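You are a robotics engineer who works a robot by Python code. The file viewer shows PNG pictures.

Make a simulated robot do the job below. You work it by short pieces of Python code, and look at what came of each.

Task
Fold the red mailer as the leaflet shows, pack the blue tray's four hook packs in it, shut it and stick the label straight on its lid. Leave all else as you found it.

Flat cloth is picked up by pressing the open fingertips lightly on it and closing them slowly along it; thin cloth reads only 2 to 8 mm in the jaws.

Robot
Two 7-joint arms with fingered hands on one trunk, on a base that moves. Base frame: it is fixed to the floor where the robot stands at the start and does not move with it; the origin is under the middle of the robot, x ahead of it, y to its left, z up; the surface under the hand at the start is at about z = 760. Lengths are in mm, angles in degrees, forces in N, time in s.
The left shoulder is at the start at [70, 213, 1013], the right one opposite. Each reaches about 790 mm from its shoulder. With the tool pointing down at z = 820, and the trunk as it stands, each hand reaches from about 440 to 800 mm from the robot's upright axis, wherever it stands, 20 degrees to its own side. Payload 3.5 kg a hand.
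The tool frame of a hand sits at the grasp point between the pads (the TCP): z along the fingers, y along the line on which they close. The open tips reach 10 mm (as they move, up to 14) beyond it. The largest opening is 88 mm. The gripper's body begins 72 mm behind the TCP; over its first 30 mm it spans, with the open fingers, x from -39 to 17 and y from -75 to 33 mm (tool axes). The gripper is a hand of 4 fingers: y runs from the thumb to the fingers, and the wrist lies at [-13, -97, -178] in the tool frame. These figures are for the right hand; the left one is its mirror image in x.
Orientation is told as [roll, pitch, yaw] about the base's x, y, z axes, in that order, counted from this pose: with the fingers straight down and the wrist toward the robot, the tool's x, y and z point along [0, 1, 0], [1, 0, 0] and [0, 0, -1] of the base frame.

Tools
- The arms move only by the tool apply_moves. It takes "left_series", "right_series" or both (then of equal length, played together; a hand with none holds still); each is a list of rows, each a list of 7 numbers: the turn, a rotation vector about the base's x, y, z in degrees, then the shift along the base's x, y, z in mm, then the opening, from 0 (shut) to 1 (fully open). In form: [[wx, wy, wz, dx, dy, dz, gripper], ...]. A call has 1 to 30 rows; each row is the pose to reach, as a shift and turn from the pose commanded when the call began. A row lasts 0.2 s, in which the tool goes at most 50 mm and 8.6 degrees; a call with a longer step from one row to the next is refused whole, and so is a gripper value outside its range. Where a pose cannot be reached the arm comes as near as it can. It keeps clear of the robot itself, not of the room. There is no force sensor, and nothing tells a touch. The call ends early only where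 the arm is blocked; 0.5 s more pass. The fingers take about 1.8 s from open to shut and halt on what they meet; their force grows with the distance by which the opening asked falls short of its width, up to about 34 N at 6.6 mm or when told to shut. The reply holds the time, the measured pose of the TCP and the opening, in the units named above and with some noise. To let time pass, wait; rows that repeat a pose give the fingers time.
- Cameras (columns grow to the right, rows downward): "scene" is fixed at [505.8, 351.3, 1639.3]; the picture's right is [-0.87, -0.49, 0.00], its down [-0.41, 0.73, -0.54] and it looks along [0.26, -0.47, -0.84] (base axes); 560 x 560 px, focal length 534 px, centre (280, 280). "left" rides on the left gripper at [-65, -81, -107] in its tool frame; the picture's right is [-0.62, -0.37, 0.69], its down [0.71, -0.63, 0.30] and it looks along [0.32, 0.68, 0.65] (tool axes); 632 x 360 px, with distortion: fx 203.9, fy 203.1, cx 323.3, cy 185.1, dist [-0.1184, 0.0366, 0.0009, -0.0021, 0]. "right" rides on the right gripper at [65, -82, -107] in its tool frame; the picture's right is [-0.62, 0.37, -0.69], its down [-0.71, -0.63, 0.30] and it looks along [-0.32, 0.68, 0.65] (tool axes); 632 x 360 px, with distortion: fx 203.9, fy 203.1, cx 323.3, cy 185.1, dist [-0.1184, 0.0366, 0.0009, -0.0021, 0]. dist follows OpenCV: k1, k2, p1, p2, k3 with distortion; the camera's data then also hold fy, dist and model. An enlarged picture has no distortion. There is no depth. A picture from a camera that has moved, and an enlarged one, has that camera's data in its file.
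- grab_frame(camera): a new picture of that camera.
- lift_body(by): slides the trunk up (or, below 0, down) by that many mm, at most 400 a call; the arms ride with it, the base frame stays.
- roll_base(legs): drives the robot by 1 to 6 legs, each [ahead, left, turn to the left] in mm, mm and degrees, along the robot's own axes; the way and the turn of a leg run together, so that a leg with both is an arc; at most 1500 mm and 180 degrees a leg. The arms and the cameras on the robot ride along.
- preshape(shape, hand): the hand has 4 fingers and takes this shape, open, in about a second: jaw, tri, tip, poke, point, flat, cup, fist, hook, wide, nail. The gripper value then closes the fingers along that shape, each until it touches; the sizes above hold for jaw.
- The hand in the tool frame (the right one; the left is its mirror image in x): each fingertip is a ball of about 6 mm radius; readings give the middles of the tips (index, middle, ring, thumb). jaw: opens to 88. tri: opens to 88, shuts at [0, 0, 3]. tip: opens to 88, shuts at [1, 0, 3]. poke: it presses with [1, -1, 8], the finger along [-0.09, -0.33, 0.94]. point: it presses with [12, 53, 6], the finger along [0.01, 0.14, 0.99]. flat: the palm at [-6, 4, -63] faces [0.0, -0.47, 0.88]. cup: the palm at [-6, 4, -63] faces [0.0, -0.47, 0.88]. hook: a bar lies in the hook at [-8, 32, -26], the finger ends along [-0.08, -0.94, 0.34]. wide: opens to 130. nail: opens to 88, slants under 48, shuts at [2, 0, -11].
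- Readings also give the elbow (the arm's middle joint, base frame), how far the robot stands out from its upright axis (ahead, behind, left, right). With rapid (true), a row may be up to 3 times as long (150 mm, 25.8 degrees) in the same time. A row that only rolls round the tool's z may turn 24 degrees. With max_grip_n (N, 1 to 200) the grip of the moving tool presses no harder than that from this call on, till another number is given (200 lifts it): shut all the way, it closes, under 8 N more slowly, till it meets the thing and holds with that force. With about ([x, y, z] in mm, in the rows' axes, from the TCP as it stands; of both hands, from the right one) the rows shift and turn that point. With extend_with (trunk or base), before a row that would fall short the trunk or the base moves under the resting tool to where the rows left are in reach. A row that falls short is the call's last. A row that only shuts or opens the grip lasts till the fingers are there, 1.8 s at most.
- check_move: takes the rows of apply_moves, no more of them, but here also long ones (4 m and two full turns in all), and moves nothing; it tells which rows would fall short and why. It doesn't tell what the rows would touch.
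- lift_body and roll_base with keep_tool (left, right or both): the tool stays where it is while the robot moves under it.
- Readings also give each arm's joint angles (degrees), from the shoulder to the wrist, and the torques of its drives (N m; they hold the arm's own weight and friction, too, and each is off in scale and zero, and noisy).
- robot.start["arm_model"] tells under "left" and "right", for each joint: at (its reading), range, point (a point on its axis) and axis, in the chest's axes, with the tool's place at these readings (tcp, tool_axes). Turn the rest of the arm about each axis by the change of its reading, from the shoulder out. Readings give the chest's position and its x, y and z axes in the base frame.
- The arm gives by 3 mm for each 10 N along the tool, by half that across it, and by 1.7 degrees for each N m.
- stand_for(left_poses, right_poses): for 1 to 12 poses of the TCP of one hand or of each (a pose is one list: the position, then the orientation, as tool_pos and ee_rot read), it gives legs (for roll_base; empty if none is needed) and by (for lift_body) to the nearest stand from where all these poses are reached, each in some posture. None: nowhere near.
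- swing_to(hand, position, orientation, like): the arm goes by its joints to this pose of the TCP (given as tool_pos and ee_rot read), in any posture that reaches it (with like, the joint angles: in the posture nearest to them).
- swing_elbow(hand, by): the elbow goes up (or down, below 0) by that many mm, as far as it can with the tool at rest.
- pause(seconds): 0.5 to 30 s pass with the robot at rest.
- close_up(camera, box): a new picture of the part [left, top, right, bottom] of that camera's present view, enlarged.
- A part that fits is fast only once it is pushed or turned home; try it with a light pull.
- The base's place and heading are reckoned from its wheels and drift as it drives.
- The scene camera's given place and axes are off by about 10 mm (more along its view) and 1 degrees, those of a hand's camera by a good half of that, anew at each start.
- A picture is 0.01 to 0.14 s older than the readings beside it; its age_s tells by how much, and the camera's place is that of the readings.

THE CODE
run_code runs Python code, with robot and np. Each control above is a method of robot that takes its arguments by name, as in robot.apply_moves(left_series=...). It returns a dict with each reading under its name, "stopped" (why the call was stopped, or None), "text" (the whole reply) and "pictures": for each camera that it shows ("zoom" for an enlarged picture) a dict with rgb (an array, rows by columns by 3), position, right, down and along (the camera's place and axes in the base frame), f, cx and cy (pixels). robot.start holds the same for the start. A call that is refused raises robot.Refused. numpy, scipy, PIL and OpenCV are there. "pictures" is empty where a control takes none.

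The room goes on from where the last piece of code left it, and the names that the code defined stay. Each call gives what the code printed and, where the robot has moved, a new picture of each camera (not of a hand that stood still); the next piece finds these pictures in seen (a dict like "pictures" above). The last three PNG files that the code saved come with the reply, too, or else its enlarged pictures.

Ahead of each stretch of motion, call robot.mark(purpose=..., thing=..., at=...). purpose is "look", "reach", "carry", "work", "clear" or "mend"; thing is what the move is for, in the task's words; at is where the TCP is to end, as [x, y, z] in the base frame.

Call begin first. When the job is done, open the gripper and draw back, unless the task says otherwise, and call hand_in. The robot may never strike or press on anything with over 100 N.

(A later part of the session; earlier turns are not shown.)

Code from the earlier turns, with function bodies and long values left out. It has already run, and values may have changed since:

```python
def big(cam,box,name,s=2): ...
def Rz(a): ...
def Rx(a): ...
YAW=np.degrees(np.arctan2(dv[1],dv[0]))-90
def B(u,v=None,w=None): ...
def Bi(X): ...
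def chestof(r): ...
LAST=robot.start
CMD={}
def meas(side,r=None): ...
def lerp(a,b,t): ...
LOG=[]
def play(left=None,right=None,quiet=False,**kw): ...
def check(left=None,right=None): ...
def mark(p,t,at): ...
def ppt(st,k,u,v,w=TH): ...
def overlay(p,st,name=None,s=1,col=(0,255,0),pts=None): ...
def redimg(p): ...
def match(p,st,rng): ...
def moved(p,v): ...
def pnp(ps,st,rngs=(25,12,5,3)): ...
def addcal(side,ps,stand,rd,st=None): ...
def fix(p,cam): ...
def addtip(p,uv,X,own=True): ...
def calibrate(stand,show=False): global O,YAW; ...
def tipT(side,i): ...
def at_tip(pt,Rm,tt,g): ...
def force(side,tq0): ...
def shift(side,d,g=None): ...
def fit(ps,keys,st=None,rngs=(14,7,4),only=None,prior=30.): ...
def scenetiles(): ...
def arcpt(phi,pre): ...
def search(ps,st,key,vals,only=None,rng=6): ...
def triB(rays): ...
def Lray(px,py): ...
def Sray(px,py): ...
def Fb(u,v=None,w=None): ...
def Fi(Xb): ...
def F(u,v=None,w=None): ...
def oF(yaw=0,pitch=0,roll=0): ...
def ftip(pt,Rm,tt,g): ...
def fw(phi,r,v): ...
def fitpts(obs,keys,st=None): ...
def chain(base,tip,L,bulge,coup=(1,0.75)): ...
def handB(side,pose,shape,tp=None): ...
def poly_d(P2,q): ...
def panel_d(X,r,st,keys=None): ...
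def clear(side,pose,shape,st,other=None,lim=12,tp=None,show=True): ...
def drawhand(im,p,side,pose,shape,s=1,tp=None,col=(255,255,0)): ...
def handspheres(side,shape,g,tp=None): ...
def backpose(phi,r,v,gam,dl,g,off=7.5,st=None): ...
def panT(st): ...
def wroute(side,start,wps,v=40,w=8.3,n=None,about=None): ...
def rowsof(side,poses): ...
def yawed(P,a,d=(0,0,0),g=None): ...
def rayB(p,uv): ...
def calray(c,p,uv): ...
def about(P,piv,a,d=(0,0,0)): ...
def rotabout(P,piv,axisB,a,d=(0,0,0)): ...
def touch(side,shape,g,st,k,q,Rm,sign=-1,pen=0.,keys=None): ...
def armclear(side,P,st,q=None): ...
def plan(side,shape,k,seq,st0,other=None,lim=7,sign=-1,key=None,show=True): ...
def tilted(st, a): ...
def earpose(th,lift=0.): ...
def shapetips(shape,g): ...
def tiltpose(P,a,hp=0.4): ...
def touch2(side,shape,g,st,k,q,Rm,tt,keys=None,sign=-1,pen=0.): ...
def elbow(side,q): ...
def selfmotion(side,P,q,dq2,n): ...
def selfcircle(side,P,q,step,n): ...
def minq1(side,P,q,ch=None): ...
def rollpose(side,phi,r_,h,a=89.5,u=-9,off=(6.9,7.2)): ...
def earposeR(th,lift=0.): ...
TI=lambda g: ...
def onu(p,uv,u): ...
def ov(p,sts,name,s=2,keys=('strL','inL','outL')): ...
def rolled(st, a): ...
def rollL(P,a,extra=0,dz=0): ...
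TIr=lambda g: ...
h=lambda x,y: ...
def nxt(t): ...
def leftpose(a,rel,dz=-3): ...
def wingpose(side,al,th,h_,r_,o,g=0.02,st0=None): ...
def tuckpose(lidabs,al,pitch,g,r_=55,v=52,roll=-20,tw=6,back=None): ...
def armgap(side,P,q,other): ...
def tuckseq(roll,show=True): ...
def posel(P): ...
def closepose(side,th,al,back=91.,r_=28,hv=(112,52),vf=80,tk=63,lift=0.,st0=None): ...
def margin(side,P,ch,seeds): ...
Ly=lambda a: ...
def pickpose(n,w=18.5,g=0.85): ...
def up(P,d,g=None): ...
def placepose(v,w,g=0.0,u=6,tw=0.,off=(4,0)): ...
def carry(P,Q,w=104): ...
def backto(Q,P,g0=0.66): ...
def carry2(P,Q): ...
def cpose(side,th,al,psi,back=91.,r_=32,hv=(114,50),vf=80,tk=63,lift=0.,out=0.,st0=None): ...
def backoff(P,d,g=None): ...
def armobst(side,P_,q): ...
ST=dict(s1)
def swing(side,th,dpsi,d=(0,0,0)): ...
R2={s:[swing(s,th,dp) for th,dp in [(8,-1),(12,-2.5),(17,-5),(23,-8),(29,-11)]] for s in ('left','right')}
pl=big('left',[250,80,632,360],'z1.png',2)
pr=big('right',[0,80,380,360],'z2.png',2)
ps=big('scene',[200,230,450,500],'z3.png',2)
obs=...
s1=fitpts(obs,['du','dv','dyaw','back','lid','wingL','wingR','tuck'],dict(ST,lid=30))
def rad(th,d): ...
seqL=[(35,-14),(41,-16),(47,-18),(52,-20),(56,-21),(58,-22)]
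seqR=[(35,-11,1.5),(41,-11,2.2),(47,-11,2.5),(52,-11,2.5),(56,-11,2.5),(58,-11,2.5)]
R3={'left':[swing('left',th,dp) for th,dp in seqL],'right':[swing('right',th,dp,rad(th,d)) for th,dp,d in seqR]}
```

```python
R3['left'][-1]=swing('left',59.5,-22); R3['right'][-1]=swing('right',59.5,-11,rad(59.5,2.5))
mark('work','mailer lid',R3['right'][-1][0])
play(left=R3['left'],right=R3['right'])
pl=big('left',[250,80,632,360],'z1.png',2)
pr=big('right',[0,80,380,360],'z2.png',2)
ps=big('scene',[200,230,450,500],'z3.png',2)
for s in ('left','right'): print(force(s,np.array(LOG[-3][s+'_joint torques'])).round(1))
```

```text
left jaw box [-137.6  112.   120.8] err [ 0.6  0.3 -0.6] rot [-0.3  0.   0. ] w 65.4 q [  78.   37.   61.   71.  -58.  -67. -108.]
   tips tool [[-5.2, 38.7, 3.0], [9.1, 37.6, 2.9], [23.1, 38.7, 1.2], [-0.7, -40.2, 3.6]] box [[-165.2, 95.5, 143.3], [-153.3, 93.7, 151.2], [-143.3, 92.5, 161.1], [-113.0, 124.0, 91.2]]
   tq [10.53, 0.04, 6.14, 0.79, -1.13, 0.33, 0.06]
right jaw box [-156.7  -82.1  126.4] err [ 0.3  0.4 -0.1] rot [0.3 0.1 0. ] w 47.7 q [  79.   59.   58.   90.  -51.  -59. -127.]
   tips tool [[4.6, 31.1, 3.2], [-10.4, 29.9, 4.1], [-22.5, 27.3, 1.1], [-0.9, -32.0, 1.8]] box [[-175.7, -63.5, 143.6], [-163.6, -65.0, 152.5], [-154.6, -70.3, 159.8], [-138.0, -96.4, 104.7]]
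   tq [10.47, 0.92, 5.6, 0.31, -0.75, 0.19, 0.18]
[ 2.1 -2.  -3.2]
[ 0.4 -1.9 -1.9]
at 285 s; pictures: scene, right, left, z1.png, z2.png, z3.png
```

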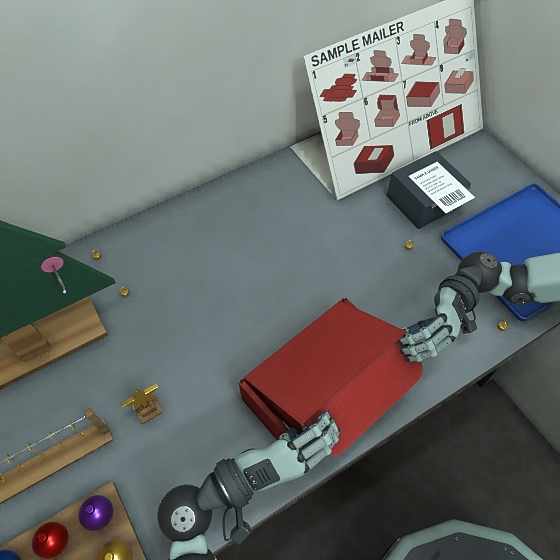

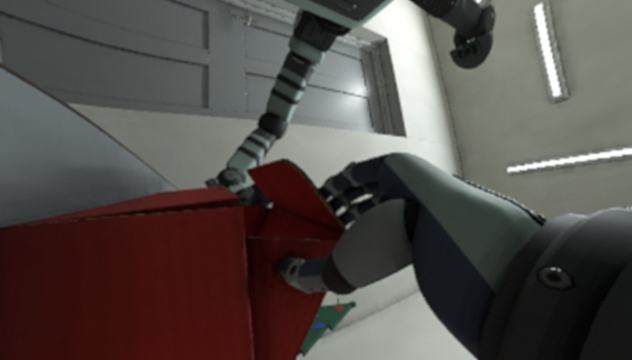

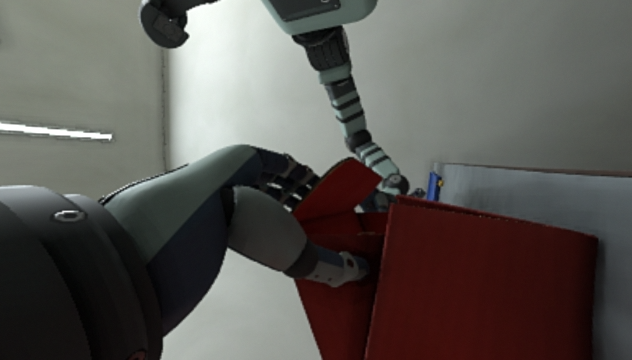

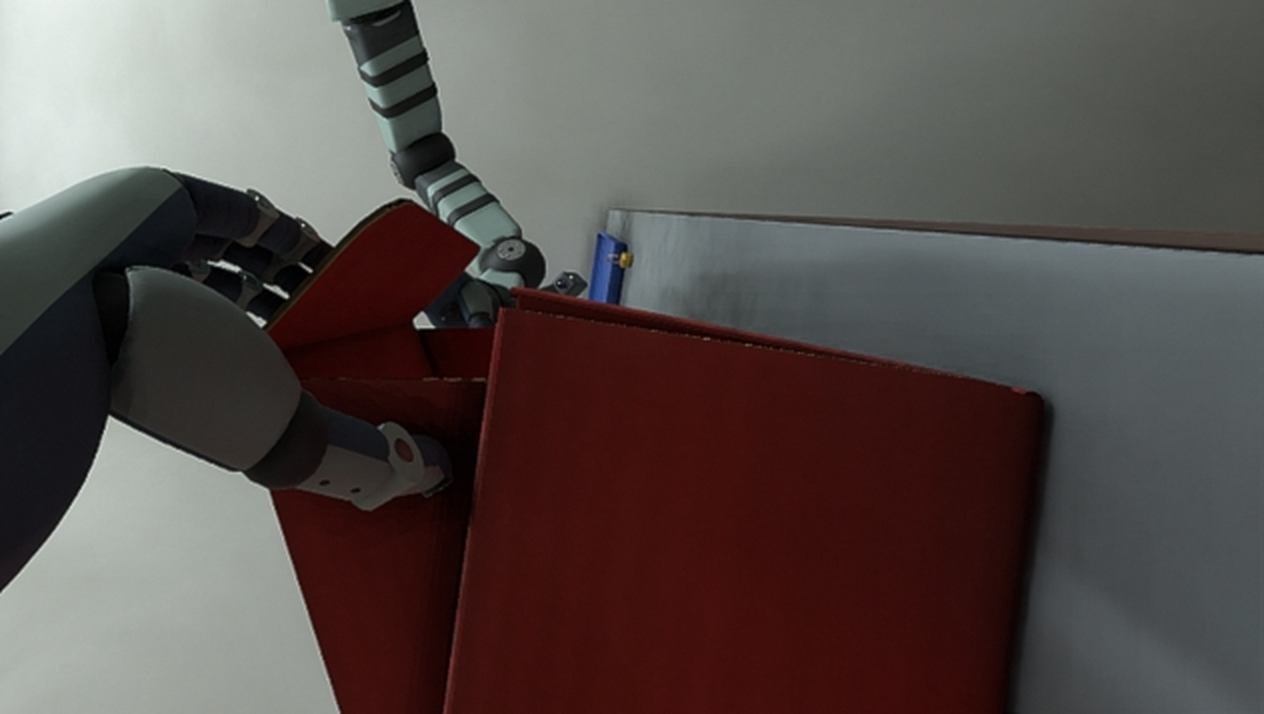

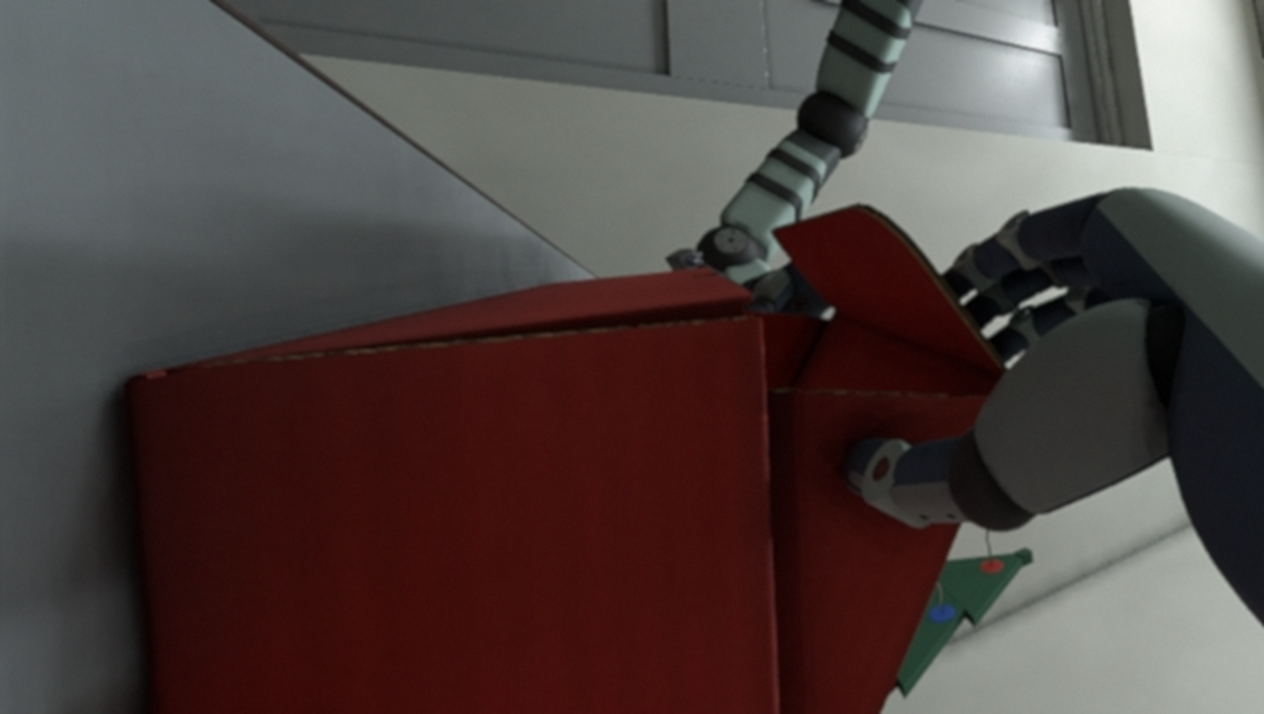

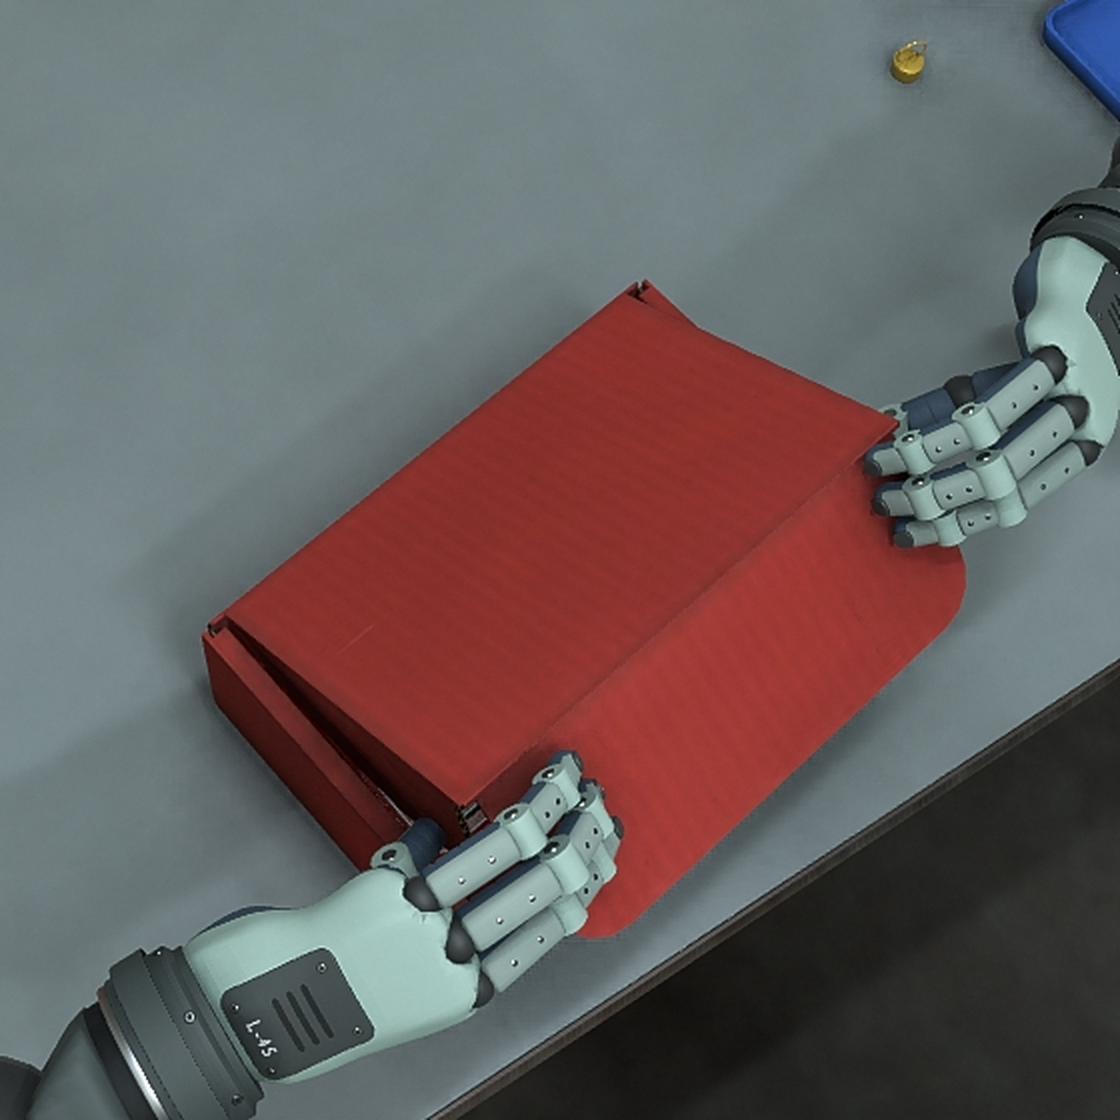

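```python
obs=[(ps,'back',(157,114.5,.75),h(214,621)),(ps,'lid',(310.3,106.3,.75),h(459,801)),(ps,'lid',(310.3,-106.3,.75),h(897,424)),(ps,'outL',(79.7,196.3,0),h(203,636)),(ps,'outL',(79.7,117.5,0),h(216,702)),(ps,'outR',(79.7,-196.3,0),h(647,280)),(ps,'tuck',(383,-79.7,.75),h(954,622)),(ps,'tuck',(383,79.7,.75),h(628,926)),
(pl,'outL',(-79.7,196.3,0),h(505,308)),(pl,'outL',(-79.7,117.5,0),h(1040,398)),(pl,'tuck',(383,79.7,.75),h(398,199)),(pl,'lid',(310.3,-106.3,.75),h(413,326)),
(pr,'outR',(-79.7,-196.3,0),h(757,317)),(pr,'outR',(-79.7,-117.5,0),h(130,380)),(pr,'tuck',(383,-79.7,.75),h(861,205))]
s1=fitpts(obs,['du','dv','dyaw','back','lid','tuck'],dict(ST,lid=60,wingL=92,wingR=92))
ST=dict(s1); ch=chestof(LAST)
def tstate(th,tk,back=None):
    b=ST['back'] if back is None else back; return dict(ST,back=b,lid=th+90-b,tuck=tk,wingL=87.5,wingR=87.5)
def tpush(th,tk,o,r_=45,v=0,g=0.7,lift=0.,back=None):
    s=tstate(th,tk,back); Rm=oF(*o); tt=shapetips('jaw',g)[1]
    Rt,t0=panT(s)['tuck']; P=(B(ppt(s,'tuck',310.3+r_,v,-6))-Rm@tt,Rm,g)
    X,r,N=handB('right',P,'jaw'); m=np.array([n in('tip0','tip1','tip2') for n in N]); d=(-((X[m]-t0)@Rt)[:,2]-r[m]).min()
    return (P[0]+Rz(YAW)@(-Rt[:,2])*(lift-d),Rm,g),s
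for o in ((0,-30),(15,-30),(30,-30),(15,-40),(30,-20),(0,-20)):
    q=np.array([100,40,66,110,40,0,-30.])
    for th,tk in ((47,60),(60,100),(70,97)):
        P_,s=tpush(th,tk,o); m,q=margin('right',P_,ch,[q]); print(o,th,tk,Fi(Bi(P_[0])).round(),round(m),q.round(),end=''); clear('right',P_,'jaw',s,lim=8)
```

```text
{'du': -88.8, 'dv': 12.0, 'dyaw': -6.3, 'back': 87.7, 'lid': 60.9, 'tuck': 66.1} [ -3.6   0.8  -1.1   1.5   0.1   0.2   0.3  -2.6  -0.3   0.3   0.2   1.2  -3.1   4.8   1.1  -1.2  -4.8   0.6 -18.9  -4.2   1.7   0.3  -2.1  -2.8
   4.    2.1  12.6  -2.2   3.8   1. ]
(0, -30) 47 60 [-109.    9.  162.] -5 [149. -28.  57. 136.  76.  20.  76.]    right tuck:tip1 -0,tip0 0,tip2 3
(0, -30) 60 100 [-107.    9.  100.] -14 [135. -37.  48. 132.  81.  26.  85.]    right tuck:tip1 -0,tip0 1,tip2 3,mid1 3
(0, -30) 70 97 [-113.    9.   74.] -18 [128. -41.  45. 130.  85.  27.  90.]    right front:tip0 4,tip2 7 | tuck:tip1 0,tip0 1,mid1 1,tip2 2
(15, -30) 47 60 [-110.    0.  162.] -1 [147. -22.  51. 145.  73.  42.  70.]    right tuck:tip1 -0,tip0 1,tip2 2
(15, -30) 60 100 [-109.    0.  101.] -13 [132. -36.  40. 140.  84.  48.  89.]    right tuck:tip2 0,tip1 1,mid1 4,tip0 5
(15, -30) 70 97 [-115.    0.   74.] -19 [124. -42.  34. 138.  90.  47.  99.]    right front:tip0 4 | tuck:tip2 0,tip1 1,mid1 3,mid2 5
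(30, -30) 47 60 [-109.   -9.  162.] -4 [138.  13.  46. 148.  45.  61.   8.]    right tuck:tip1 -0,tip2 1,tip0 2
(30, -30) 60 100 [-111.   -9.  102.] 0 [122.  12.  45. 144.  51.  74.   8.]    right tuck:tip2 0,tip1 4,mid2 6,mid1 7
(30, -30) 70 97 [-118.   -9.   75.] 2 [120.   7.  37. 142.  37.  80.   1.]    right front:tip0 7 | tuck:tip2 -0,mid2 4,tip1 5,mid1 6
(15, -40) 47 60 [-107.    1.  156.] -10 [ 76.  35.  86. 145.  16. 102. -74.]    right tuck:tip1 -0,tip0 1,tip2 2
(15, -40) 60 100 [-105.    1.   95.] -11 [ 76.  30.  78. 139.  38. 103. -45.]    right tuck:tip2 -0,tip1 1,tip0 5,mid1 6
(15, -40) 70 97 [-112.    1.   68.] -13 [ 91.  21.  53. 137.  19. 105. -40.]    right front:tip0 4,tip2 8 | tuck:tip2 0,tip1 1,mid1 5,tip0 5
(30, -20) 47 60 [-111.  -10.  168.] 0 [130.  27.  65. 144.  58.  40.  -0.]    right tuck:tip1 -0,tip2 1,tip0 2
(30, -20) 60 100 [-113.  -10.  108.] 1 [116.  26.  62. 143.  59.  54.  -4.]    right tuck:tip2 -0,mid2 4,tip1 5,mid1 6
(30, -20) 70 97 [-120.  -10.   81.] 2 [110.  24.  61. 142.  59.  61.  -4.]    right front:tip0 7 | tuck:tip2 -0,mid2 3,mid1 4,tip1 5
(0, -20) 47 60 [-111.    9.  168.] 9 [149. -14.  60. 134.  69.  16.  58.]    right tuck:tip1 -0,tip0 0,tip2 3
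(0, -20) 60 100 [-109.    9.  106.] 0 [138. -23.  53. 132.  72.  24.  67.]    right tuck:tip1 -0,mid1 1,tip0 1,tip2 2
(0, -20) 70 97 [-115.    9.   80.] -4 [132. -27.  51. 131.  75.  26.  72.]    right front:tip0 5,tip2 7 | tuck:mid1 -1,tip1 0,tip0 1,tip2 2
at 285 s; pictures: none, as the robot has not moved
```

```python
def block(o,v,w,g,pen=0.,th=47):
    s=tstate(th,60); return touch('left','jaw',g,s,'back',(78.5+w,v),oF(*o),pen=pen,keys=['back','lid']),s
for o,v,w,g in (((-87,0,0),40,58,1.0),((-87,-15,0),40,58,1.0),((-80,-10,0),30,58,1.0),((-87,-15,15),40,58,1.0),((-87,-15,-15),40,58,1.0),((-87,-25,0),40,58,0.8),((-60,-10,0),10,58,0.1),((-75,-15,0),10,58,0.1)):
    P_,s=block(o,v,w,g); m,q=margin('left',P_,ch,[np.array(LAST['left_joint angles']),np.array([100,10,60,70,20,0,-30.])]); print(o,v,w,g,Fi(Bi(P_[0])).round(),round(m),q.round(),end=''); clear('left',P_,'jaw',s,lim=14)
```

```text
(-87, 0, 0) 40 58 1.0 [94. 40. 58.] -23 [ 88. -10.  37.  11.   0. -72. -86.]    left back:tprox 0,mid0 1,tip3 2,tip0 3 | lid:tprox 0,mid0 1,prox0 4,tip3 8 | wingL:tprox 13,cam 13
(-87, -15, 0) 40 58 1.0 [95. 40. 58.] -22 [ 84.  -4.  52.  11.   0. -73. -94.]    left back:tprox 0,tmeta 2,mid0 2,tip0 4 | lid:tprox 0,tmeta 2,mid0 2,tip0 5 | wingL:tprox 12,tmeta 12
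(-80, -10, 0) 30 58 1.0 [101.  30.  58.] 1 [ 90.  -2.  47.  26.  -0. -60. -86.]    left back:tprox 0,tip3 3,tmeta 5,mid0 12 | lid:tprox 0,cam 0,tmeta 5,mid0 12 | wingL:cam 0
(-87, -15, 15) 40 58 1.0 [105.  40.  58.] 23 [  93.   10.   53.   48.    0.  -42. -104.]    left back:tmeta 0,tprox 1,mid0 8,prox0 10 | lid:tmeta 0,tprox 1,mid0 8,prox0 10 | wingL:tmeta 12,tprox 13
(-87, -15, -15) 40 58 1.0 [91. 40. 58.] -105 [ 84.  -4.  52.  11.   0. -78. -86.]    left back:tip0 0,tip3 1,mid0 1,tprox 2 | lid:mid0 1,tip0 2,tprox 5,tmeta 7
(-87, -25, 0) 40 58 0.8 [98. 40. 58.] -33 [  80.   -2.   62.   11.    0.  -74. -100.]    left back:tmeta 0,tprox 3,tip0 5,mid0 6 | lid:tmeta 0,tprox 4,tip0 5,mid0 6 | eBL:tmeta 13 | wingL:tmeta 8,tprox 13 | strL:tmeta 13 | inL:tmeta 13
(-60, -10, 0) 10 58 0.1 [144.  10.  56.] -9 [ 87.  -9.  43.  16.  -0. -48. -69.]    left lid:cam 0
(-75, -15, 0) 10 58 0.1 [137.  10.  56.] -53 [ 83.  -8.  52.  11.   0. -58. -85.]    left lid:cam 0 | wingL:cam 0
at 285 s; pictures: none, as the robot has not moved
```

```python
def tpush(side,th,tk,o,r_=45,v=0,g=0.7,lift=0.,back=None):
    s=tstate(th,tk,back); Rm=oF(*o); tt=shapetips('jaw',g)[1]*([-1,1,1] if side=='left' else 1)
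    Rt,t0=panT(s)['tuck']; P=(B(ppt(s,'tuck',310.3+r_,v,-6))-Rm@tt,Rm,g)
    X,r,N=handB(side,P,'jaw'); m=np.array([n in('tip0','tip1','tip2') for n in N]); d=(-((X[m]-t0)@Rt)[:,2]-r[m]).min()
    return (P[0]+Rz(YAW)@(-Rt[:,2])*(lift-d),Rm,g),s
def block(side,o,v,w,g,pen=0.,th=47):
    s=tstate(th,60); return touch(side,'jaw',g,s,'back',(78.5+w,v),oF(*o),pen=pen,keys=['back','lid']),s
for v in (0,-20):
  for o in ((0,-30),(-10,-30),(-20,-30),(-10,-22),(-30,-35)):
    q=np.array([100,20,66,110,40,0,-0.])
    for th,tk in ((47,60),(68,98)):
        P_,s=tpush('left',th,tk,o,v=v); m,q=margin('left',P_,ch,[q]); print(v,o,th,tk,Fi(Bi(P_[0])).round(),round(m),q.round(),end=''); clear('left',P_,'jaw',s,lim=8)
for o,v,w,g in (((87,0,0),-40,58,1.0),((87,-15,0),-40,58,1.0),((90,-15,5),-40,58,1.0),((90,-10,0),-45,60,1.0),((95,-10,0),-45,60,1.0),((90,0,0),-45,60,1.0),((90,10,0),-45,60,1.0),((90,-25,0),-45,60,1.0)):
    P_,s=block('right',o,v,w,g); m,q=margin('right',P_,ch,[np.array(LAST['right_joint angles']),np.array([100,10,60,70,20,0,-30.])]); print(o,v,w,g,Fi(Bi(P_[0])).round(),round(m),q.round(),end=''); clear('right',P_,'jaw',s,lim=14)
```

```text
0 (0, -30) 47 60 [-109.   -9.  162.] -5 [147. -28.  61. 130.  74.  27.  63.]    left tuck:tip1 -0,tip0 0,tip2 3
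0 (0, -30) 68 98 [-112.   -9.   79.] -16 [129. -39.  50. 124.  83.  35.  76.]    left tuck:tip1 0,tip0 1,mid1 2,tip2 2
0 (-10, -30) 47 60 [-110.   -3.  162.] 3 [144. -20.  58. 135.  70.  41.  55.]    left tuck:tip1 -0,tip0 1,tip2 2
0 (-10, -30) 68 98 [-113.   -3.   79.] -11 [126. -34.  46. 129.  84.  49.  73.]    left tuck:tip2 0,tip1 0,mid1 2,tip0 3
0 (-20, -30) 47 60 [-110.    3.  162.] 5 [135.  -3.  58. 139.  62.  54.  28.]    left tuck:tip1 -0,tip0 2,tip2 2
0 (-20, -30) 68 98 [-115.    3.   80.] 2 [121. -21.  46. 133.  81.  66.  57.]    left tuck:tip2 0,tip1 2,mid1 4,mid2 5
0 (-10, -22) 47 60 [-112.   -3.  167.] 11 [142.  -8.  62. 133.  64.  33.  36.]    left tuck:tip1 -0,tip0 1,tip2 3
0 (-10, -22) 68 98 [-115.   -3.   84.] 4 [127. -19.  54. 129.  72.  45.  48.]    left tuck:tip2 -0,mid1 0,tip1 0,tip0 4
0 (-30, -35) 47 60 [-108.    8.  159.] 4 [ 85.  38.  90. 140.  32.  63. -64.]    left tuck:tip1 -0,tip2 1,tip0 2
0 (-30, -35) 68 98 [-115.    8.   77.] 10 [  79.   32.   54.  134.  -52.   59. -130.]    left tuck:tip2 0,tip1 5,mid2 6,mid1 7
-20 (0, -30) 47 60 [-109.  -29.  162.] -6 [147. -29.  63. 126.  74.  25.  62.]    left tuck:tip1 -0,tip0 0,tip2 3
-20 (0, -30) 68 98 [-112.  -29.   79.] -18 [129. -40.  52. 120.  82.  33.  73.]    left tuck:tip1 0,tip0 1,mid1 2,tip2 2
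-20 (-10, -30) 47 60 [-110.  -23.  162.] 1 [144. -22.  60. 132.  71.  38.  54.]    left tuck:tip1 -0,tip0 1,tip2 2
-20 (-10, -30) 68 98 [-113.  -23.   79.] -12 [126. -35.  49. 126.  83.  47.  69.]    left tuck:tip2 -0,tip1 0,mid1 2,tip0 3
-20 (-20, -30) 47 60 [-110.  -17.  162.] 8 [135.  -7.  60. 136.  64.  51.  31.]    left tuck:tip1 -0,tip0 2,tip2 2
-20 (-20, -30) 68 98 [-115.  -17.   80.] 1 [120. -22.  49. 130.  80.  63.  54.]    left tuck:tip2 -0,tip1 2,mid1 4,mid2 5
-20 (-10, -22) 47 60 [-112.  -23.  167.] 12 [141. -11.  64. 130.  65.  31.  37.]    left tuck:tip1 -0,tip0 1,tip2 3
-20 (-10, -22) 68 98 [-115.  -23.   84.] 2 [126. -21.  56. 126.  73.  43.  47.]    left tuck:tip2 0,mid1 0,tip1 0,tip0 4
-20 (-30, -35) 47 60 [-108.  -12.  159.] 6 [ 68.  30. 110. 138.  51.  66. -63.]    left tuck:tip1 -0,tip2 1,tip0 2
-20 (-30, -35) 68 98 [-115.  -12.   77.] 12 [  75.   29.   58.  132.  -53.   61. -133.]    left tuck:tip2 0,tip1 5,mid2 6,mid1 7
(87, 0, 0) -40 58 1.0 [ 94. -40.  58.] 27 [103.  15.  42.  52.  12. -51. -95.]    right back:tprox 0,mid0 1,tip3 2,tip0 3 | lid:tprox 0,mid0 1,prox0 4,tip3 8 | wingR:tprox 13,cam 13
(87, -15, 0) -40 58 1.0 [ 95. -40.  58.] 28 [ 96.  24.  50.  53.   1. -52. -95.]    right back:tprox 0,tmeta 2,mid0 2,tip0 4 | lid:tprox 0,tmeta 2,mid0 2,tip0 5 | wingR:tprox 12,tmeta 12
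(90, -15, 5) -40 58 1.0 [ 94. -40.  58.] 14 [ 92.  18.  51.  39.   0. -65. -93.]    right back:mid0 0,tip0 1,tprox 4,tip3 6 | lid:mid0 0,tip0 2,tprox 4,tmeta 6
(90, -10, 0) -45 60 1.0 [ 95. -45.  60.] 25 [  98.   20.   50.   50.    9.  -55. -101.]    right back:mid0 0,tip0 1,tprox 3,tip3 6 | lid:mid0 0,tprox 3,tip0 4,tmeta 8 | eBR:tprox 14 | wingR:tprox 10
(95, -10, 0) -45 60 1.0 [ 98. -45.  60.] 16 [ 95.  16.  45.  41.   0. -64. -97.]    right back:mid0 -0,tip0 1,prox0 10,tprox 10 | lid:mid0 0,tip0 4,prox0 9,tprox 10
(90, 0, 0) -45 60 1.0 [ 95. -45.  60.] 25 [103.  13.  34.  50.  -2. -55. -87.]    right back:mid0 0,tip0 2,tprox 3,prox0 5 | lid:mid0 0,tprox 3,prox0 4,tip3 9 | wingR:tprox 11
(90, 10, 0) -45 60 1.0 [ 96. -45.  60.] 23 [106.   6.  26.  48.   0. -56. -83.]    right back:mid0 -0,prox0 0,tip0 3,tprox 5 | lid:prox0 0,mid0 0,tprox 5,tip3 6
(90, -25, 0) -45 60 1.0 [ 94. -45.  60.] 22 [  88.   26.   61.   47.    0.  -60. -101.]    right back:tmeta 0,tip0 1,tprox 2,mid0 4 | lid:tmeta 0,tip0 1,tprox 3,mid0 4 | eBR:tmeta 10,tprox 12 | wingR:tmeta 4,tprox 8 | outR:tmeta 12 | strR:tmeta 10,tprox 13 | inR:tmeta 10,tprox 13
at 285 s; pictures: none, as the robot has not moved
```

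```python
res=[]
for yaw in (0,-12,-25):
  for pitch in (-18,-26,-34):
    for roll in (0,-12,-24):
        o=(yaw,pitch,roll); q=np.array([110,20,66,120,45,30,-0.]); ms=[]; lk=[]
        for th,tk in ((47,60),(61,100),(68,98)):
            P_,s=tpush('left',th,tk,o,v=-15); m,q=margin('left',P_,ch,[q]); ms.append(m)
            X,r,N=handB('left',P_,'jaw'); D=panel_d(X,r,s); mm=np.array([n not in('tip0','tip1','tip2') for n in N]); lk.append(min(d[mm].min() for d in D.values()))
            dd=[round(float(D['tuck'][N.index(n)]),1) for n in ('tip0','tip1','tip2')]
        res.append((round(min(ms)),round(min(lk),1),o,q.round(),dd))
for x in sorted(res,key=lambda z:-z[0]): print(x)
```

```text
(13, np.float64(-0.5), (-25, -18, -24), array([ 51.,  37., 122., 129.,  49.,  39., -64.]), [16.9, 5.5, -0.0])
(12, np.float64(2.4), (-25, -18, 0), array([107.,  13.,  70., 131.,  60.,  52.,  -9.]), [12.9, 3.7, 1.4])
(12, np.float64(1.1), (-25, -18, -12), array([ 66.,  31., 109., 131.,  60.,  51., -49.]), [15.2, 4.7, 0.7])
(11, np.float64(0.6), (-12, -18, -12), array([111.,   9.,  66., 131.,  60.,  54.,  12.]), [9.8, 1.9, 1.1])
(10, np.float64(-0.3), (-12, -18, 0), array([125., -13.,  58., 127.,  67.,  42.,  34.]), [7.0, 0.6, 1.5])
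(9, np.float64(-0.7), (0, -18, -24), array([115.,   2.,  59., 131.,  60.,  58.,  36.]), [7.3, 0.6, 1.2])
(9, np.float64(0.8), (-12, -18, -24), array([ 50.,  29., 122., 132.,  59.,  59., -48.]), [12.1, 2.9, 0.6])
(9, np.float64(1.0), (-25, -26, -24), array([ 41.,  40., 122., 131.,  29.,  40., -85.]), [18.4, 6.6, 0.7])
(8, np.float64(-1.0), (0, -18, -12), array([125., -15.,  57., 127.,  69.,  43.,  52.]), [5.2, 0.0, 2.3])
(8, np.float64(2.6), (-12, -26, -12), array([114.,  -2.,  56., 132.,  64.,  66.,  29.]), [10.9, 2.9, 2.0])
(8, np.float64(4.1), (-25, -26, 0), array([ 93.,  19.,  76., 133.,  58.,  68., -23.]), [13.3, 4.3, 2.3])
(8, np.float64(2.7), (-25, -26, -12), array([ 41.,  34., 122., 133.,  35.,  58., -89.]), [16.2, 5.7, 1.5])
(8, np.float64(2.4), (-25, -34, -24), array([  31.,   41.,  122.,  131.,   11.,   35., -106.]), [19.7, 7.7, 1.4])
(7, np.float64(2.4), (-12, -26, -24), array([ 55.,  38.,  96., 134.,   1.,  60., -88.]), [13.8, 4.2, 1.4])
(6, np.float64(5.7), (-25, -34, 0), array([111.,  -1.,  52., 132.,  59.,  78.,  12.]), [13.7, 5.0, 3.0])
(6, np.float64(4.2), (-25, -34, -12), array([102.,  17.,  29., 132., -58.,  57., -97.]), [17.1, 6.5, 2.3])
(5, np.float64(3.9), (-12, -34, -24), array([  79.,   28.,   50.,  132.,  -60.,   56., -112.]), [15.3, 5.4, 2.2])
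(4, np.float64(1.6), (0, -26, -24), array([119., -19.,  49., 131.,  79.,  65.,  74.]), [9.0, 1.9, 2.1])
(-2, np.float64(-0.9), (0, -18, 0), array([130., -25.,  59., 121.,  72.,  28.,  51.]), [3.7, -0.0, 3.9])
(-2, np.float64(1.4), (-12, -26, 0), array([126., -25.,  52., 128.,  77.,  49.,  56.]), [7.5, 1.2, 2.4])
(-6, np.float64(0.4), (0, -26, -12), array([126., -29.,  51., 127.,  79.,  48.,  73.]), [5.8, 0.4, 2.6])
(-12, np.float64(0.6), (0, -26, 0), array([130., -35.,  54., 121.,  79.,  32.,  66.]), [4.0, 0.5, 4.7])
(-18, np.float64(4.6), (-12, -34, -12), array([120., -41.,  34., 130.,  95.,  66., 101.]), [11.9, 3.8, 2.8])
(-19, np.float64(3.1), (-12, -34, 0), array([124., -41.,  43., 127.,  89.,  50.,  83.]), [7.9, 1.9, 3.3])
(-21, np.float64(2.4), (0, -34, -12), array([124., -44.,  42., 125.,  90.,  48.,  96.]), [6.8, 1.4, 3.5])
(-23, np.float64(2.7), (0, -34, 0), array([128., -45.,  48., 120.,  87.,  33.,  81.]), [4.7, 1.5, 5.9])
(-27, np.float64(3.8), (0, -34, -24), array([118., -49.,  28., 128.,  99.,  60., 123.]), [10.6, 3.1, 2.8])
at 285 s; pictures: none, as the robot has not moved
```

```python
oL=(-22,-23,-4)
hinge=B(ppt(ST,'back',157,0,0.75)); axB=Rz(ST['dyaw'])@np.array([0,-1,0.])
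def rel(side,a,d,g): return backoff(rotabout(CMD[side],hinge,axB,-a),d,g)
BL,_=block('right',(87,-8,0),-42,58,1.0)
dB=lambda P,d,g=None:(P[0]+Rz(YAW+ST['dyaw'])@np.array(d,float),P[1],P[2] if g is None else g)
r1=[rel('right',3,2,0.85),rel('right',7,8,0.95),rel('right',11,22,1.0),rel('right',14,42,1.0)]
l1=[rel('left',3,2,0.85),rel('left',7,8,0.95),rel('left',11,22,0.95),rel('left',14,42,0.9)]
wR=[(F(20,-165,178),lerp(r1[-1],BL,0.5)[1],1.0),(F(95,-95,150),lerp(r1[-1],BL,0.9)[1],1.0),dB(BL,(14,-5,45)),dB(BL,(8,0,0))]
PL,_=tpush('left',42,60,oL,v=-15,lift=22)
wL=[(F(-85,135,215),lerp(l1[-1],PL,0.35)[1],0.8),(F(-108,55,222),lerp(l1[-1],PL,0.8)[1],0.7),PL]
n=max(len(wroute('right',r1[-1],wR,v=38,w=8)),len(wroute('left',l1[-1],wL,v=38,w=8)))
RR=r1+wroute('right',r1[-1],wR,v=38,w=8,n=n); LL=l1+wroute('left',l1[-1],wL,v=38,w=8,n=n)
print(len(RR),len(LL))
for side,S in (('right',RR),('left',LL)):
    q=np.array(LAST[side+'_joint angles'])
    for i,P_ in enumerate(S):
        q,e=armclear(side,P_,ST,q); print(Fi(Bi(P_[0])).round(),q.round(),round(e,1),end='')
        clear(side,P_,'jaw',tstate([55.6,51.6,47.6,44.6][i] if i<4 else 38,62),lim=14)
check(left=LL,right=RR)
```

```text
16 16
[ -55. -103.  134.] [  79.   59.   60.   90.  -50.  -59. -124.] 0.0    right tuck:tip0 5,mid0 8,tip1 9,tip2 13 | wingR:tip3 5
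[ -53. -109.  146.] [  80.   60.   62.   90.  -49.  -60. -118.] 0.0    right tuck:tip0 12,mid0 12 | wingR:tip3 12
[ -51. -121.  160.] [  80.   63.   64.   91.  -48.  -60. -113.] 0.0    right 
[ -52. -139.  174.] [  81.   65.   66.   91.  -48.  -62. -107.] 0.0    right 
[ -33. -141.  175.] [  89.   65.   61.   90.  -38.  -60. -108.] 0.0    right tuck:tip0 12
[ -15. -145.  175.] [  97.   64.   57.   89.  -30.  -59. -108.] 0.0    right lid:tip1 9 | tuck:tip0 8,tip1 10
[   1. -152.  176.] [ 104.   63.   52.   87.  -22.  -58. -107.] 0.0    right lid:tip0 4,tip1 10 | tuck:tip0 8,tip1 12 | wingR:tip0 8,tip1 11
[  15. -161.  177.] [ 110.   60.   48.   84.  -15.  -59. -106.] 0.0    right lid:tip0 13 | wingR:tip0 13
[  33. -152.  172.] [ 113.   55.   47.   81.  -11.  -57. -104.] 0.0    right 
[  52. -135.  165.] [ 113.   48.   46.   77.   -7.  -56. -101.] 0.0    right 
[  69. -118.  158.] [112.  41.  46.  71.  -4. -55. -98.] 0.0    right 
[  86. -103.  153.] [111.  34.  45.  65.  -0. -57. -95.] 0.0    right 
[ 98. -85. 140.] [109.  28.  44.  58.   2. -57. -93.] 0.0    right 
[104. -62. 118.] [106.  23.  44.  53.   3. -57. -92.] 0.0    right 
[107. -46.  92.] [102.  19.  44.  49.   3. -56. -91.] 0.0    right 
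[103. -42.  58.] [ 99.  18.  44.  49.   2. -53. -92.] 0.0    right back:tprox 8,mid0 10,tip3 11,tip0 12 | lid:tprox 8,mid0 10,tmeta 12,prox0 13
[-58.  95. 130.] [  78.   37.   64.   70.  -56.  -69. -104.] 0.0    left lid:tip2 12 | tuck:tip0 3,tip1 5,mid0 6,tip2 8 | eFL:tip3 13 | wingL:tip3 -3,tprox 14 | outL:tip3 11 | strL:tip3 10 | inL:tip3 11
[-55. 101. 142.] [  78.   38.   66.   70.  -54.  -69. -100.] 0.0    left tuck:tip0 9,mid0 10,tip1 12 | wingL:tip3 5
[-52. 113. 157.] [ 77.  40.  70.  70. -52. -71. -94.] 0.0    left 
[-50. 131. 173.] [ 77.  42.  75.  70. -51. -74. -90.] 0.0    left 
[-58. 128. 186.] [ 87.  49.  63.  84. -44. -61. -95.] 0.0    left 
[-66. 128. 197.] [ 96.  54.  57.  95. -36. -50. -99.] 0.0    left 
[-75. 130. 207.] [ 103.   60.   54.  105.  -28.  -41. -101.] 0.0    left 
[-85. 135. 215.] [ 109.   65.   52.  114.  -20.  -32. -100.] 0.0    left 
[-85. 115. 218.] [112.  65.  52. 121. -15. -19. -98.] 0.0    left 
[-87.  97. 220.] [115.  64.  53. 127. -10.  -5. -93.] 0.0    left 
[-91.  82. 221.] [118.  61.  54. 132.  -5.   8. -86.] 0.0    left 
[-98.  68. 221.] [122.  57.  55. 137.   2.  20. -76.] 0.0    left 
[-107.   56.  222.] [128.  50.  56. 140.  12.  30. -59.] 0.0    left 
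[-106.   34.  215.] [132.  38.  57. 140.  21.  37. -40.] 0.0    left 
[-106.   12.  208.] [136.  24.  59. 138.  33.  39. -17.] 0.0    left 
[-107.  -10.  201.] [140.  12.  61. 134.  43.  35.   2.] 0.0    left 
every row is in reach
left fingertips at the last pose, as now bent (base frame): [[537.0, 32.0, 978.0], [546.0, 43.0, 977.0], [556.0, 53.0, 978.0], [486.0, 84.0, 947.0]]
right fingertips at the last pose, as now bent (base frame): [[708.0, -8.0, 822.0], [722.0, -14.0, 821.0], [732.0, -22.0, 824.0], [690.0, -68.0, 815.0]]
at 285 s; pictures: scene
```

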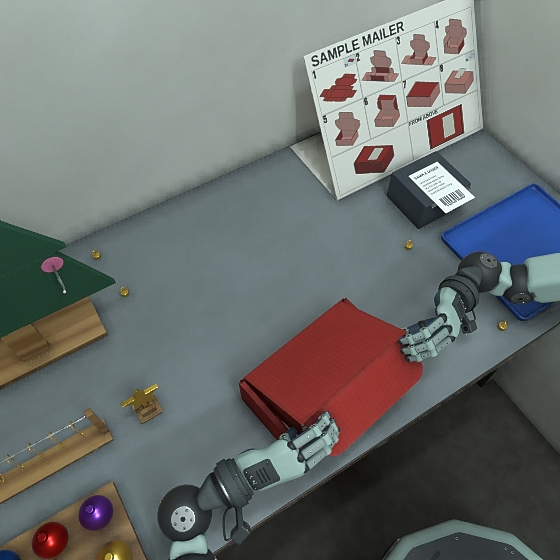

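```python
rl=[(1,0,0.82),(2.5,1,0.85),(5,4,0.9),(8,10,0.95),(11,24,1.0),(14,46,1.0)]
r1=[rel('right',*x) for x in rl]; l1=[rel('left',a,d,min(g,0.9)) for a,d,g in rl]
wR[0]=(F(20,-174,182),wR[0][1],1.0)
RR=r1+wroute('right',r1[-1],wR,v=38,w=8,n=12); LL=l1+wroute('left',l1[-1],wL,v=38,w=8,n=12)
check(left=LL,right=RR)
mark('reach','mailer tuck flap and back wall',LL[-1][0])
play(left=LL,right=RR)
pl=big('left',[200,80,560,340],'z1.png',2)
pr=big('right',[100,60,460,340],'z2.png',2)
ps=big('scene',[200,230,450,500],'z3.png',2)
```

```text
every row is in reach
left fingertips at the last pose, as now bent (base frame): [[537.0, 32.0, 978.0], [546.0, 43.0, 977.0], [556.0, 53.0, 978.0], [486.0, 84.0, 947.0]]
right fingertips at the last pose, as now bent (base frame): [[708.0, -8.0, 822.0], [722.0, -14.0, 821.0], [732.0, -22.0, 824.0], [690.0, -68.0, 815.0]]
left jaw box [-196.3   16.1  202.1] err [-0.   2.1  0.8] rot [-0.2  0.1 -0.3] w 62.9 q [145.   9.  56. 135.  37.  36.   4.]
   tips tool [[-5.4, 36.9, 4.6], [8.5, 36.5, 3.3], [23.0, 37.3, -0.4], [-0.2, -38.8, 2.4]] box [[-167.8, -5.9, 212.7], [-161.5, 6.6, 212.8], [-154.8, 19.7, 215.5], [-227.1, 32.4, 184.8]]
   tq [5.96, 2.2, 3.63, -1.93, -0.17, 0.53, 0.09]
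right jaw box [  9.6 -41.6  59.6] err [ 0.9 -0.6  1.5] rot [0.  0.1 0.2] w 84.6 q [ 99.  19.  45.  50.   3. -53. -93.]
   tips tool [[5.2, 48.9, 1.8], [-10.1, 49.4, 3.2], [-23.0, 49.7, -0.3], [0.1, -51.1, 1.6]] box [[12.3, 7.2, 64.7], [27.5, 5.5, 63.3], [40.2, 3.3, 66.8], [1.5, -91.4, 51.0]]
   tq [17.82, -0.26, 4.25, -2.62, -0.92, -0.09, 0.08]
at 289 s; pictures: scene, right, left, z1.png, z2.png, z3.png
```

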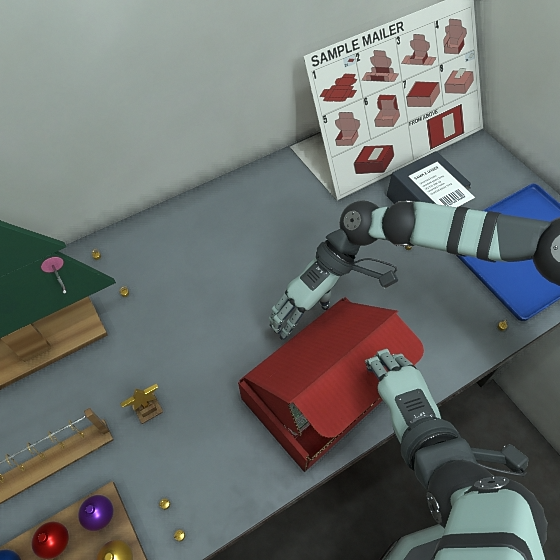

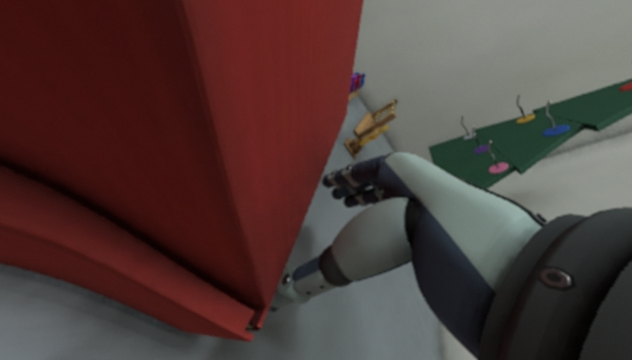

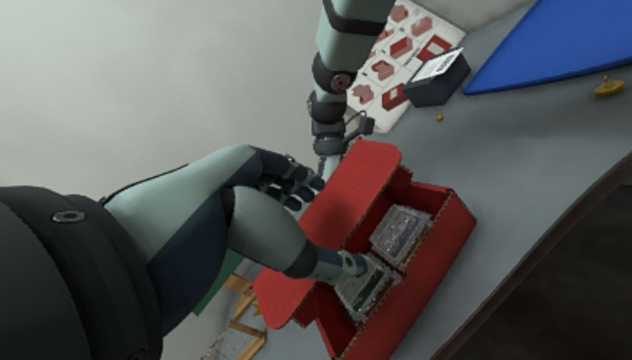

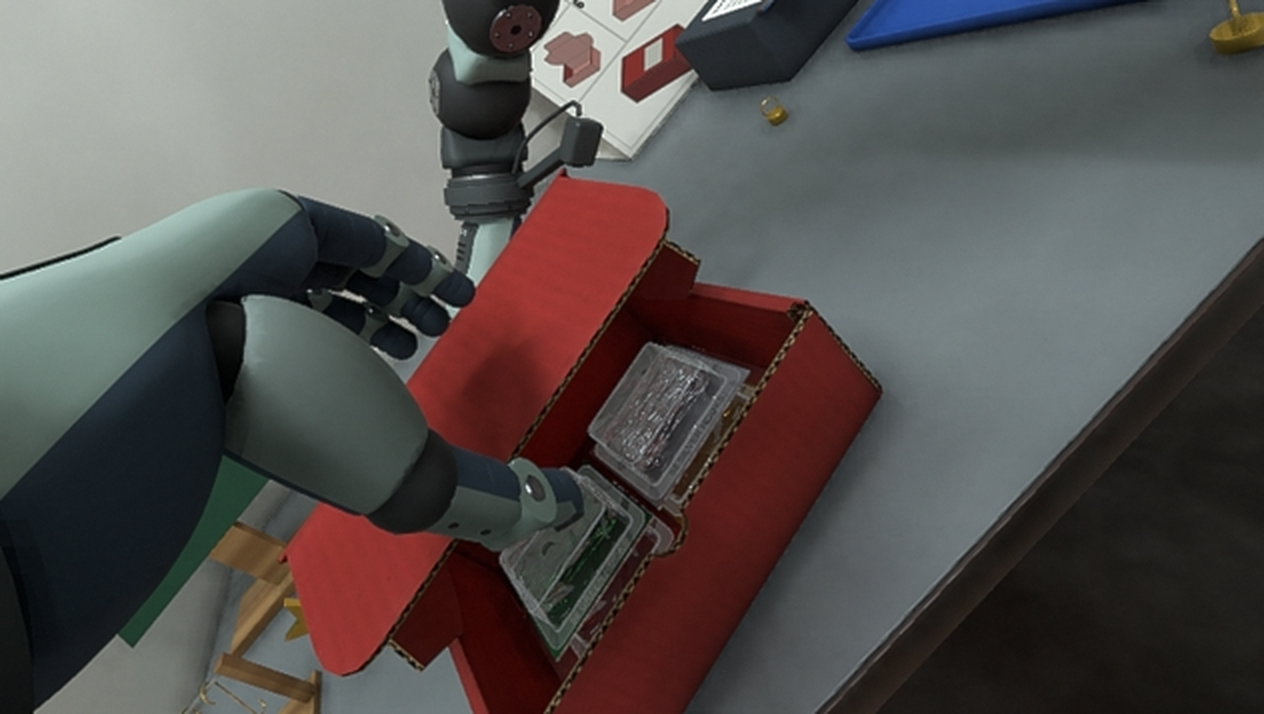

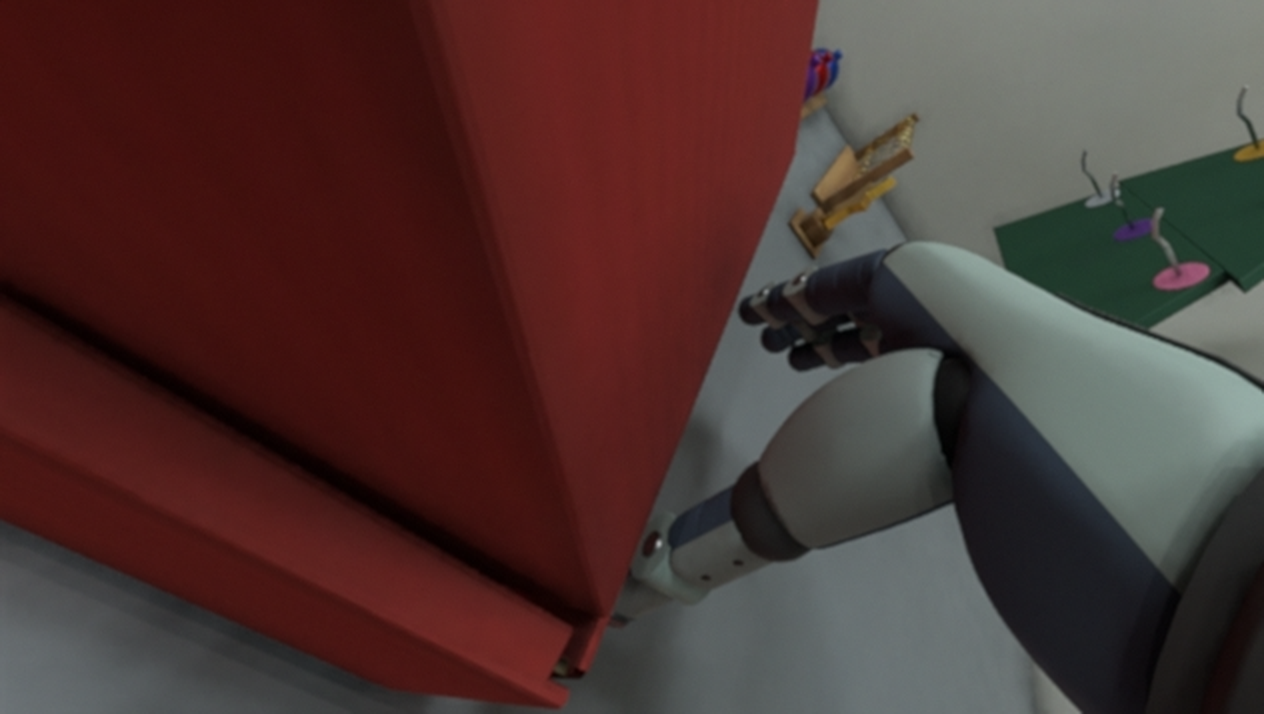

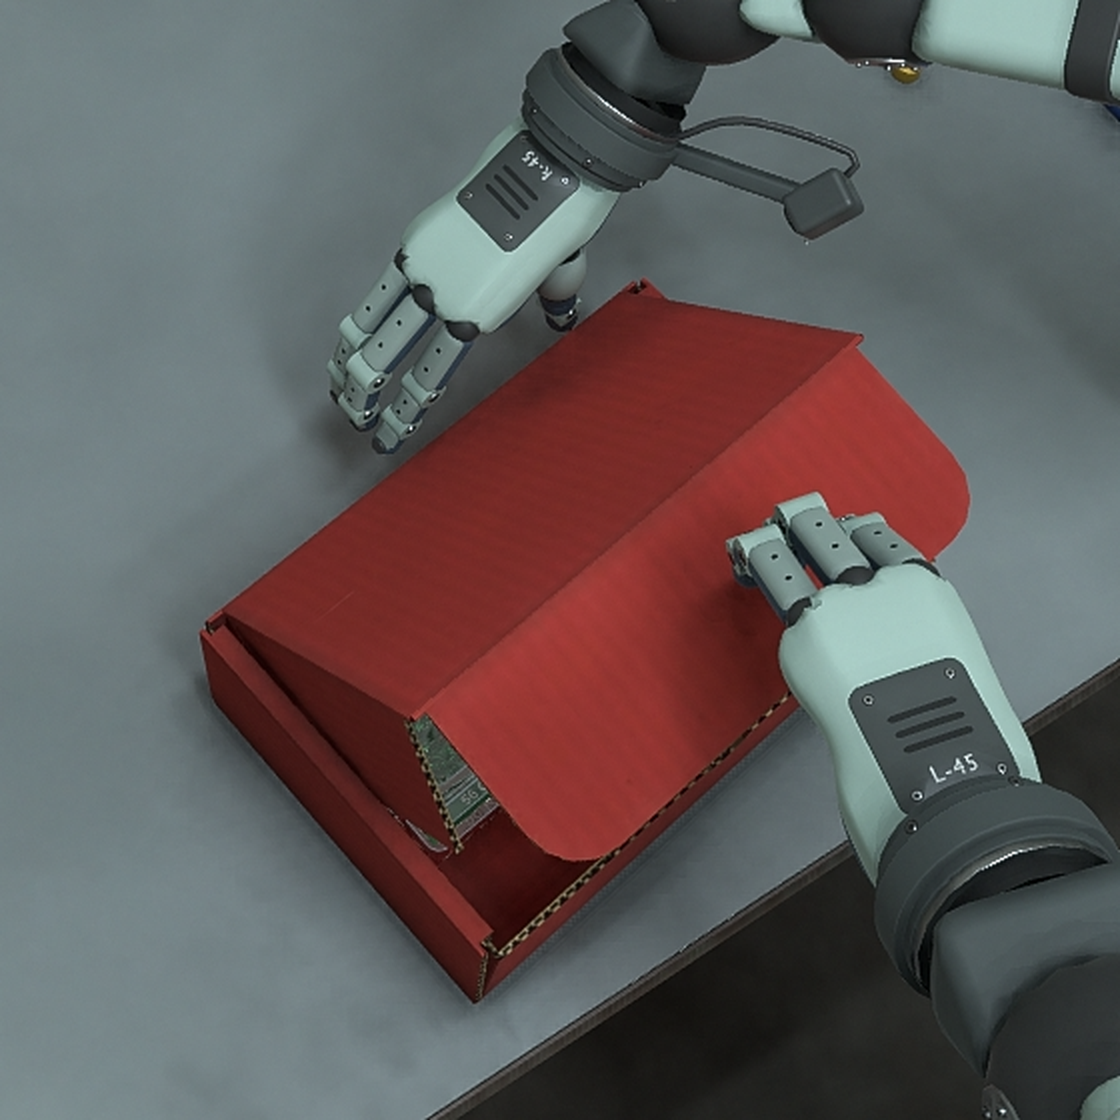

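```python
obs=[(ps,'back',(157,114.5,.75),h(210,620)),(ps,'lid',(310.3,106.3,.75),h(409,717)),(ps,'lid',(310.3,-106.3,.75),h(862,336)),(ps,'outL',(79.7,196.3,0),h(200,634)),(ps,'outL',(79.7,117.5,0),h(213,699)),(ps,'outL',(-79.7,117.5,0),h(477,1002)),(ps,'outR',(79.7,-196.3,0),h(647,280)),(ps,'tuck',(383,79.7,.75),h(598,858)),(ps,'front',(-156.6,114.5,.75),h(497,955)),(ps,'wingL',(279,175.4,.75),h(457,851)),
(pl,'lid',(310.3,-106.3,.75),h(563,172)),(pl,'lid',(310.3,106.3,.75),h(285,555)),(pl,'wingR',(279,-175.4,.75),h(698,262)),(pl,'wingL',(279,175.4,.75),h(421,668)),(pl,'front',(-156.6,-114.5,.75),h(808,308)),(pl,'outR',(-79.7,-117.5,0),h(882,392)),(pl,'tuck',(383,-79.7,.75),h(666,232)),(pl,'tuck',(383,79.7,.75),h(374,657)),(pl,'front',(-156.6,11,.75),h(657,555)),
(pr,'outR',(79.7,-196.3,0),h(566,706)),(pr,'back',(157,-114.5,.75),h(583,674)),(pr,'back',(157,114.5,.75),h(794,156))]
s1=fitpts(obs,['du','dv','dyaw','back','lid','tuck','wingL','wingR','front'],dict(ST,lid=45,tuck=60))
overlay(pl,s1,'z1.png',2); overlay(pr,s1,'z2.png',2)
s2=fitpts(obs[10:19],['du','dv','dw','lid','tuck'],s1)
```

```text
{'du': -86.8, 'dv': 12.9, 'dyaw': -6.1, 'back': 88.3, 'lid': 46.5, 'tuck': 58.7, 'wingL': 88.3, 'wingR': 88.4, 'front': 85.0} [-3.5  1.8 -0.3  3.4 -0.7  3.5 -0.8 -1.9 -1.2  1.5 -3.2  3.  -2.8  0.4  9.3 -3.1 -0.2  4.4 -1.6  1.5  0.3 -1.7 -1.3 -0.  -0.7 -0.4  0.2 -3.1  0.2
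  0.2 -1.7 -2.5 -4.7  6.8  2.4 -6.4 -3.9 -2.2 -1.5 -1.4 -2.5  3.2  1.2 -2.4]
{'du': -89.6, 'dv': 13.1, 'dw': 1.1, 'lid': 47.0, 'tuck': 55.5} [ 2.4 -2.1 -1.4  2.7  2.  -0.   1.4 -0.   2.7 -0.   0.8 -2.2 -3.1  4.1 -0.7 -2.5 -2.5 -0.7]
at 289 s; pictures: z1.png, z2.png
```

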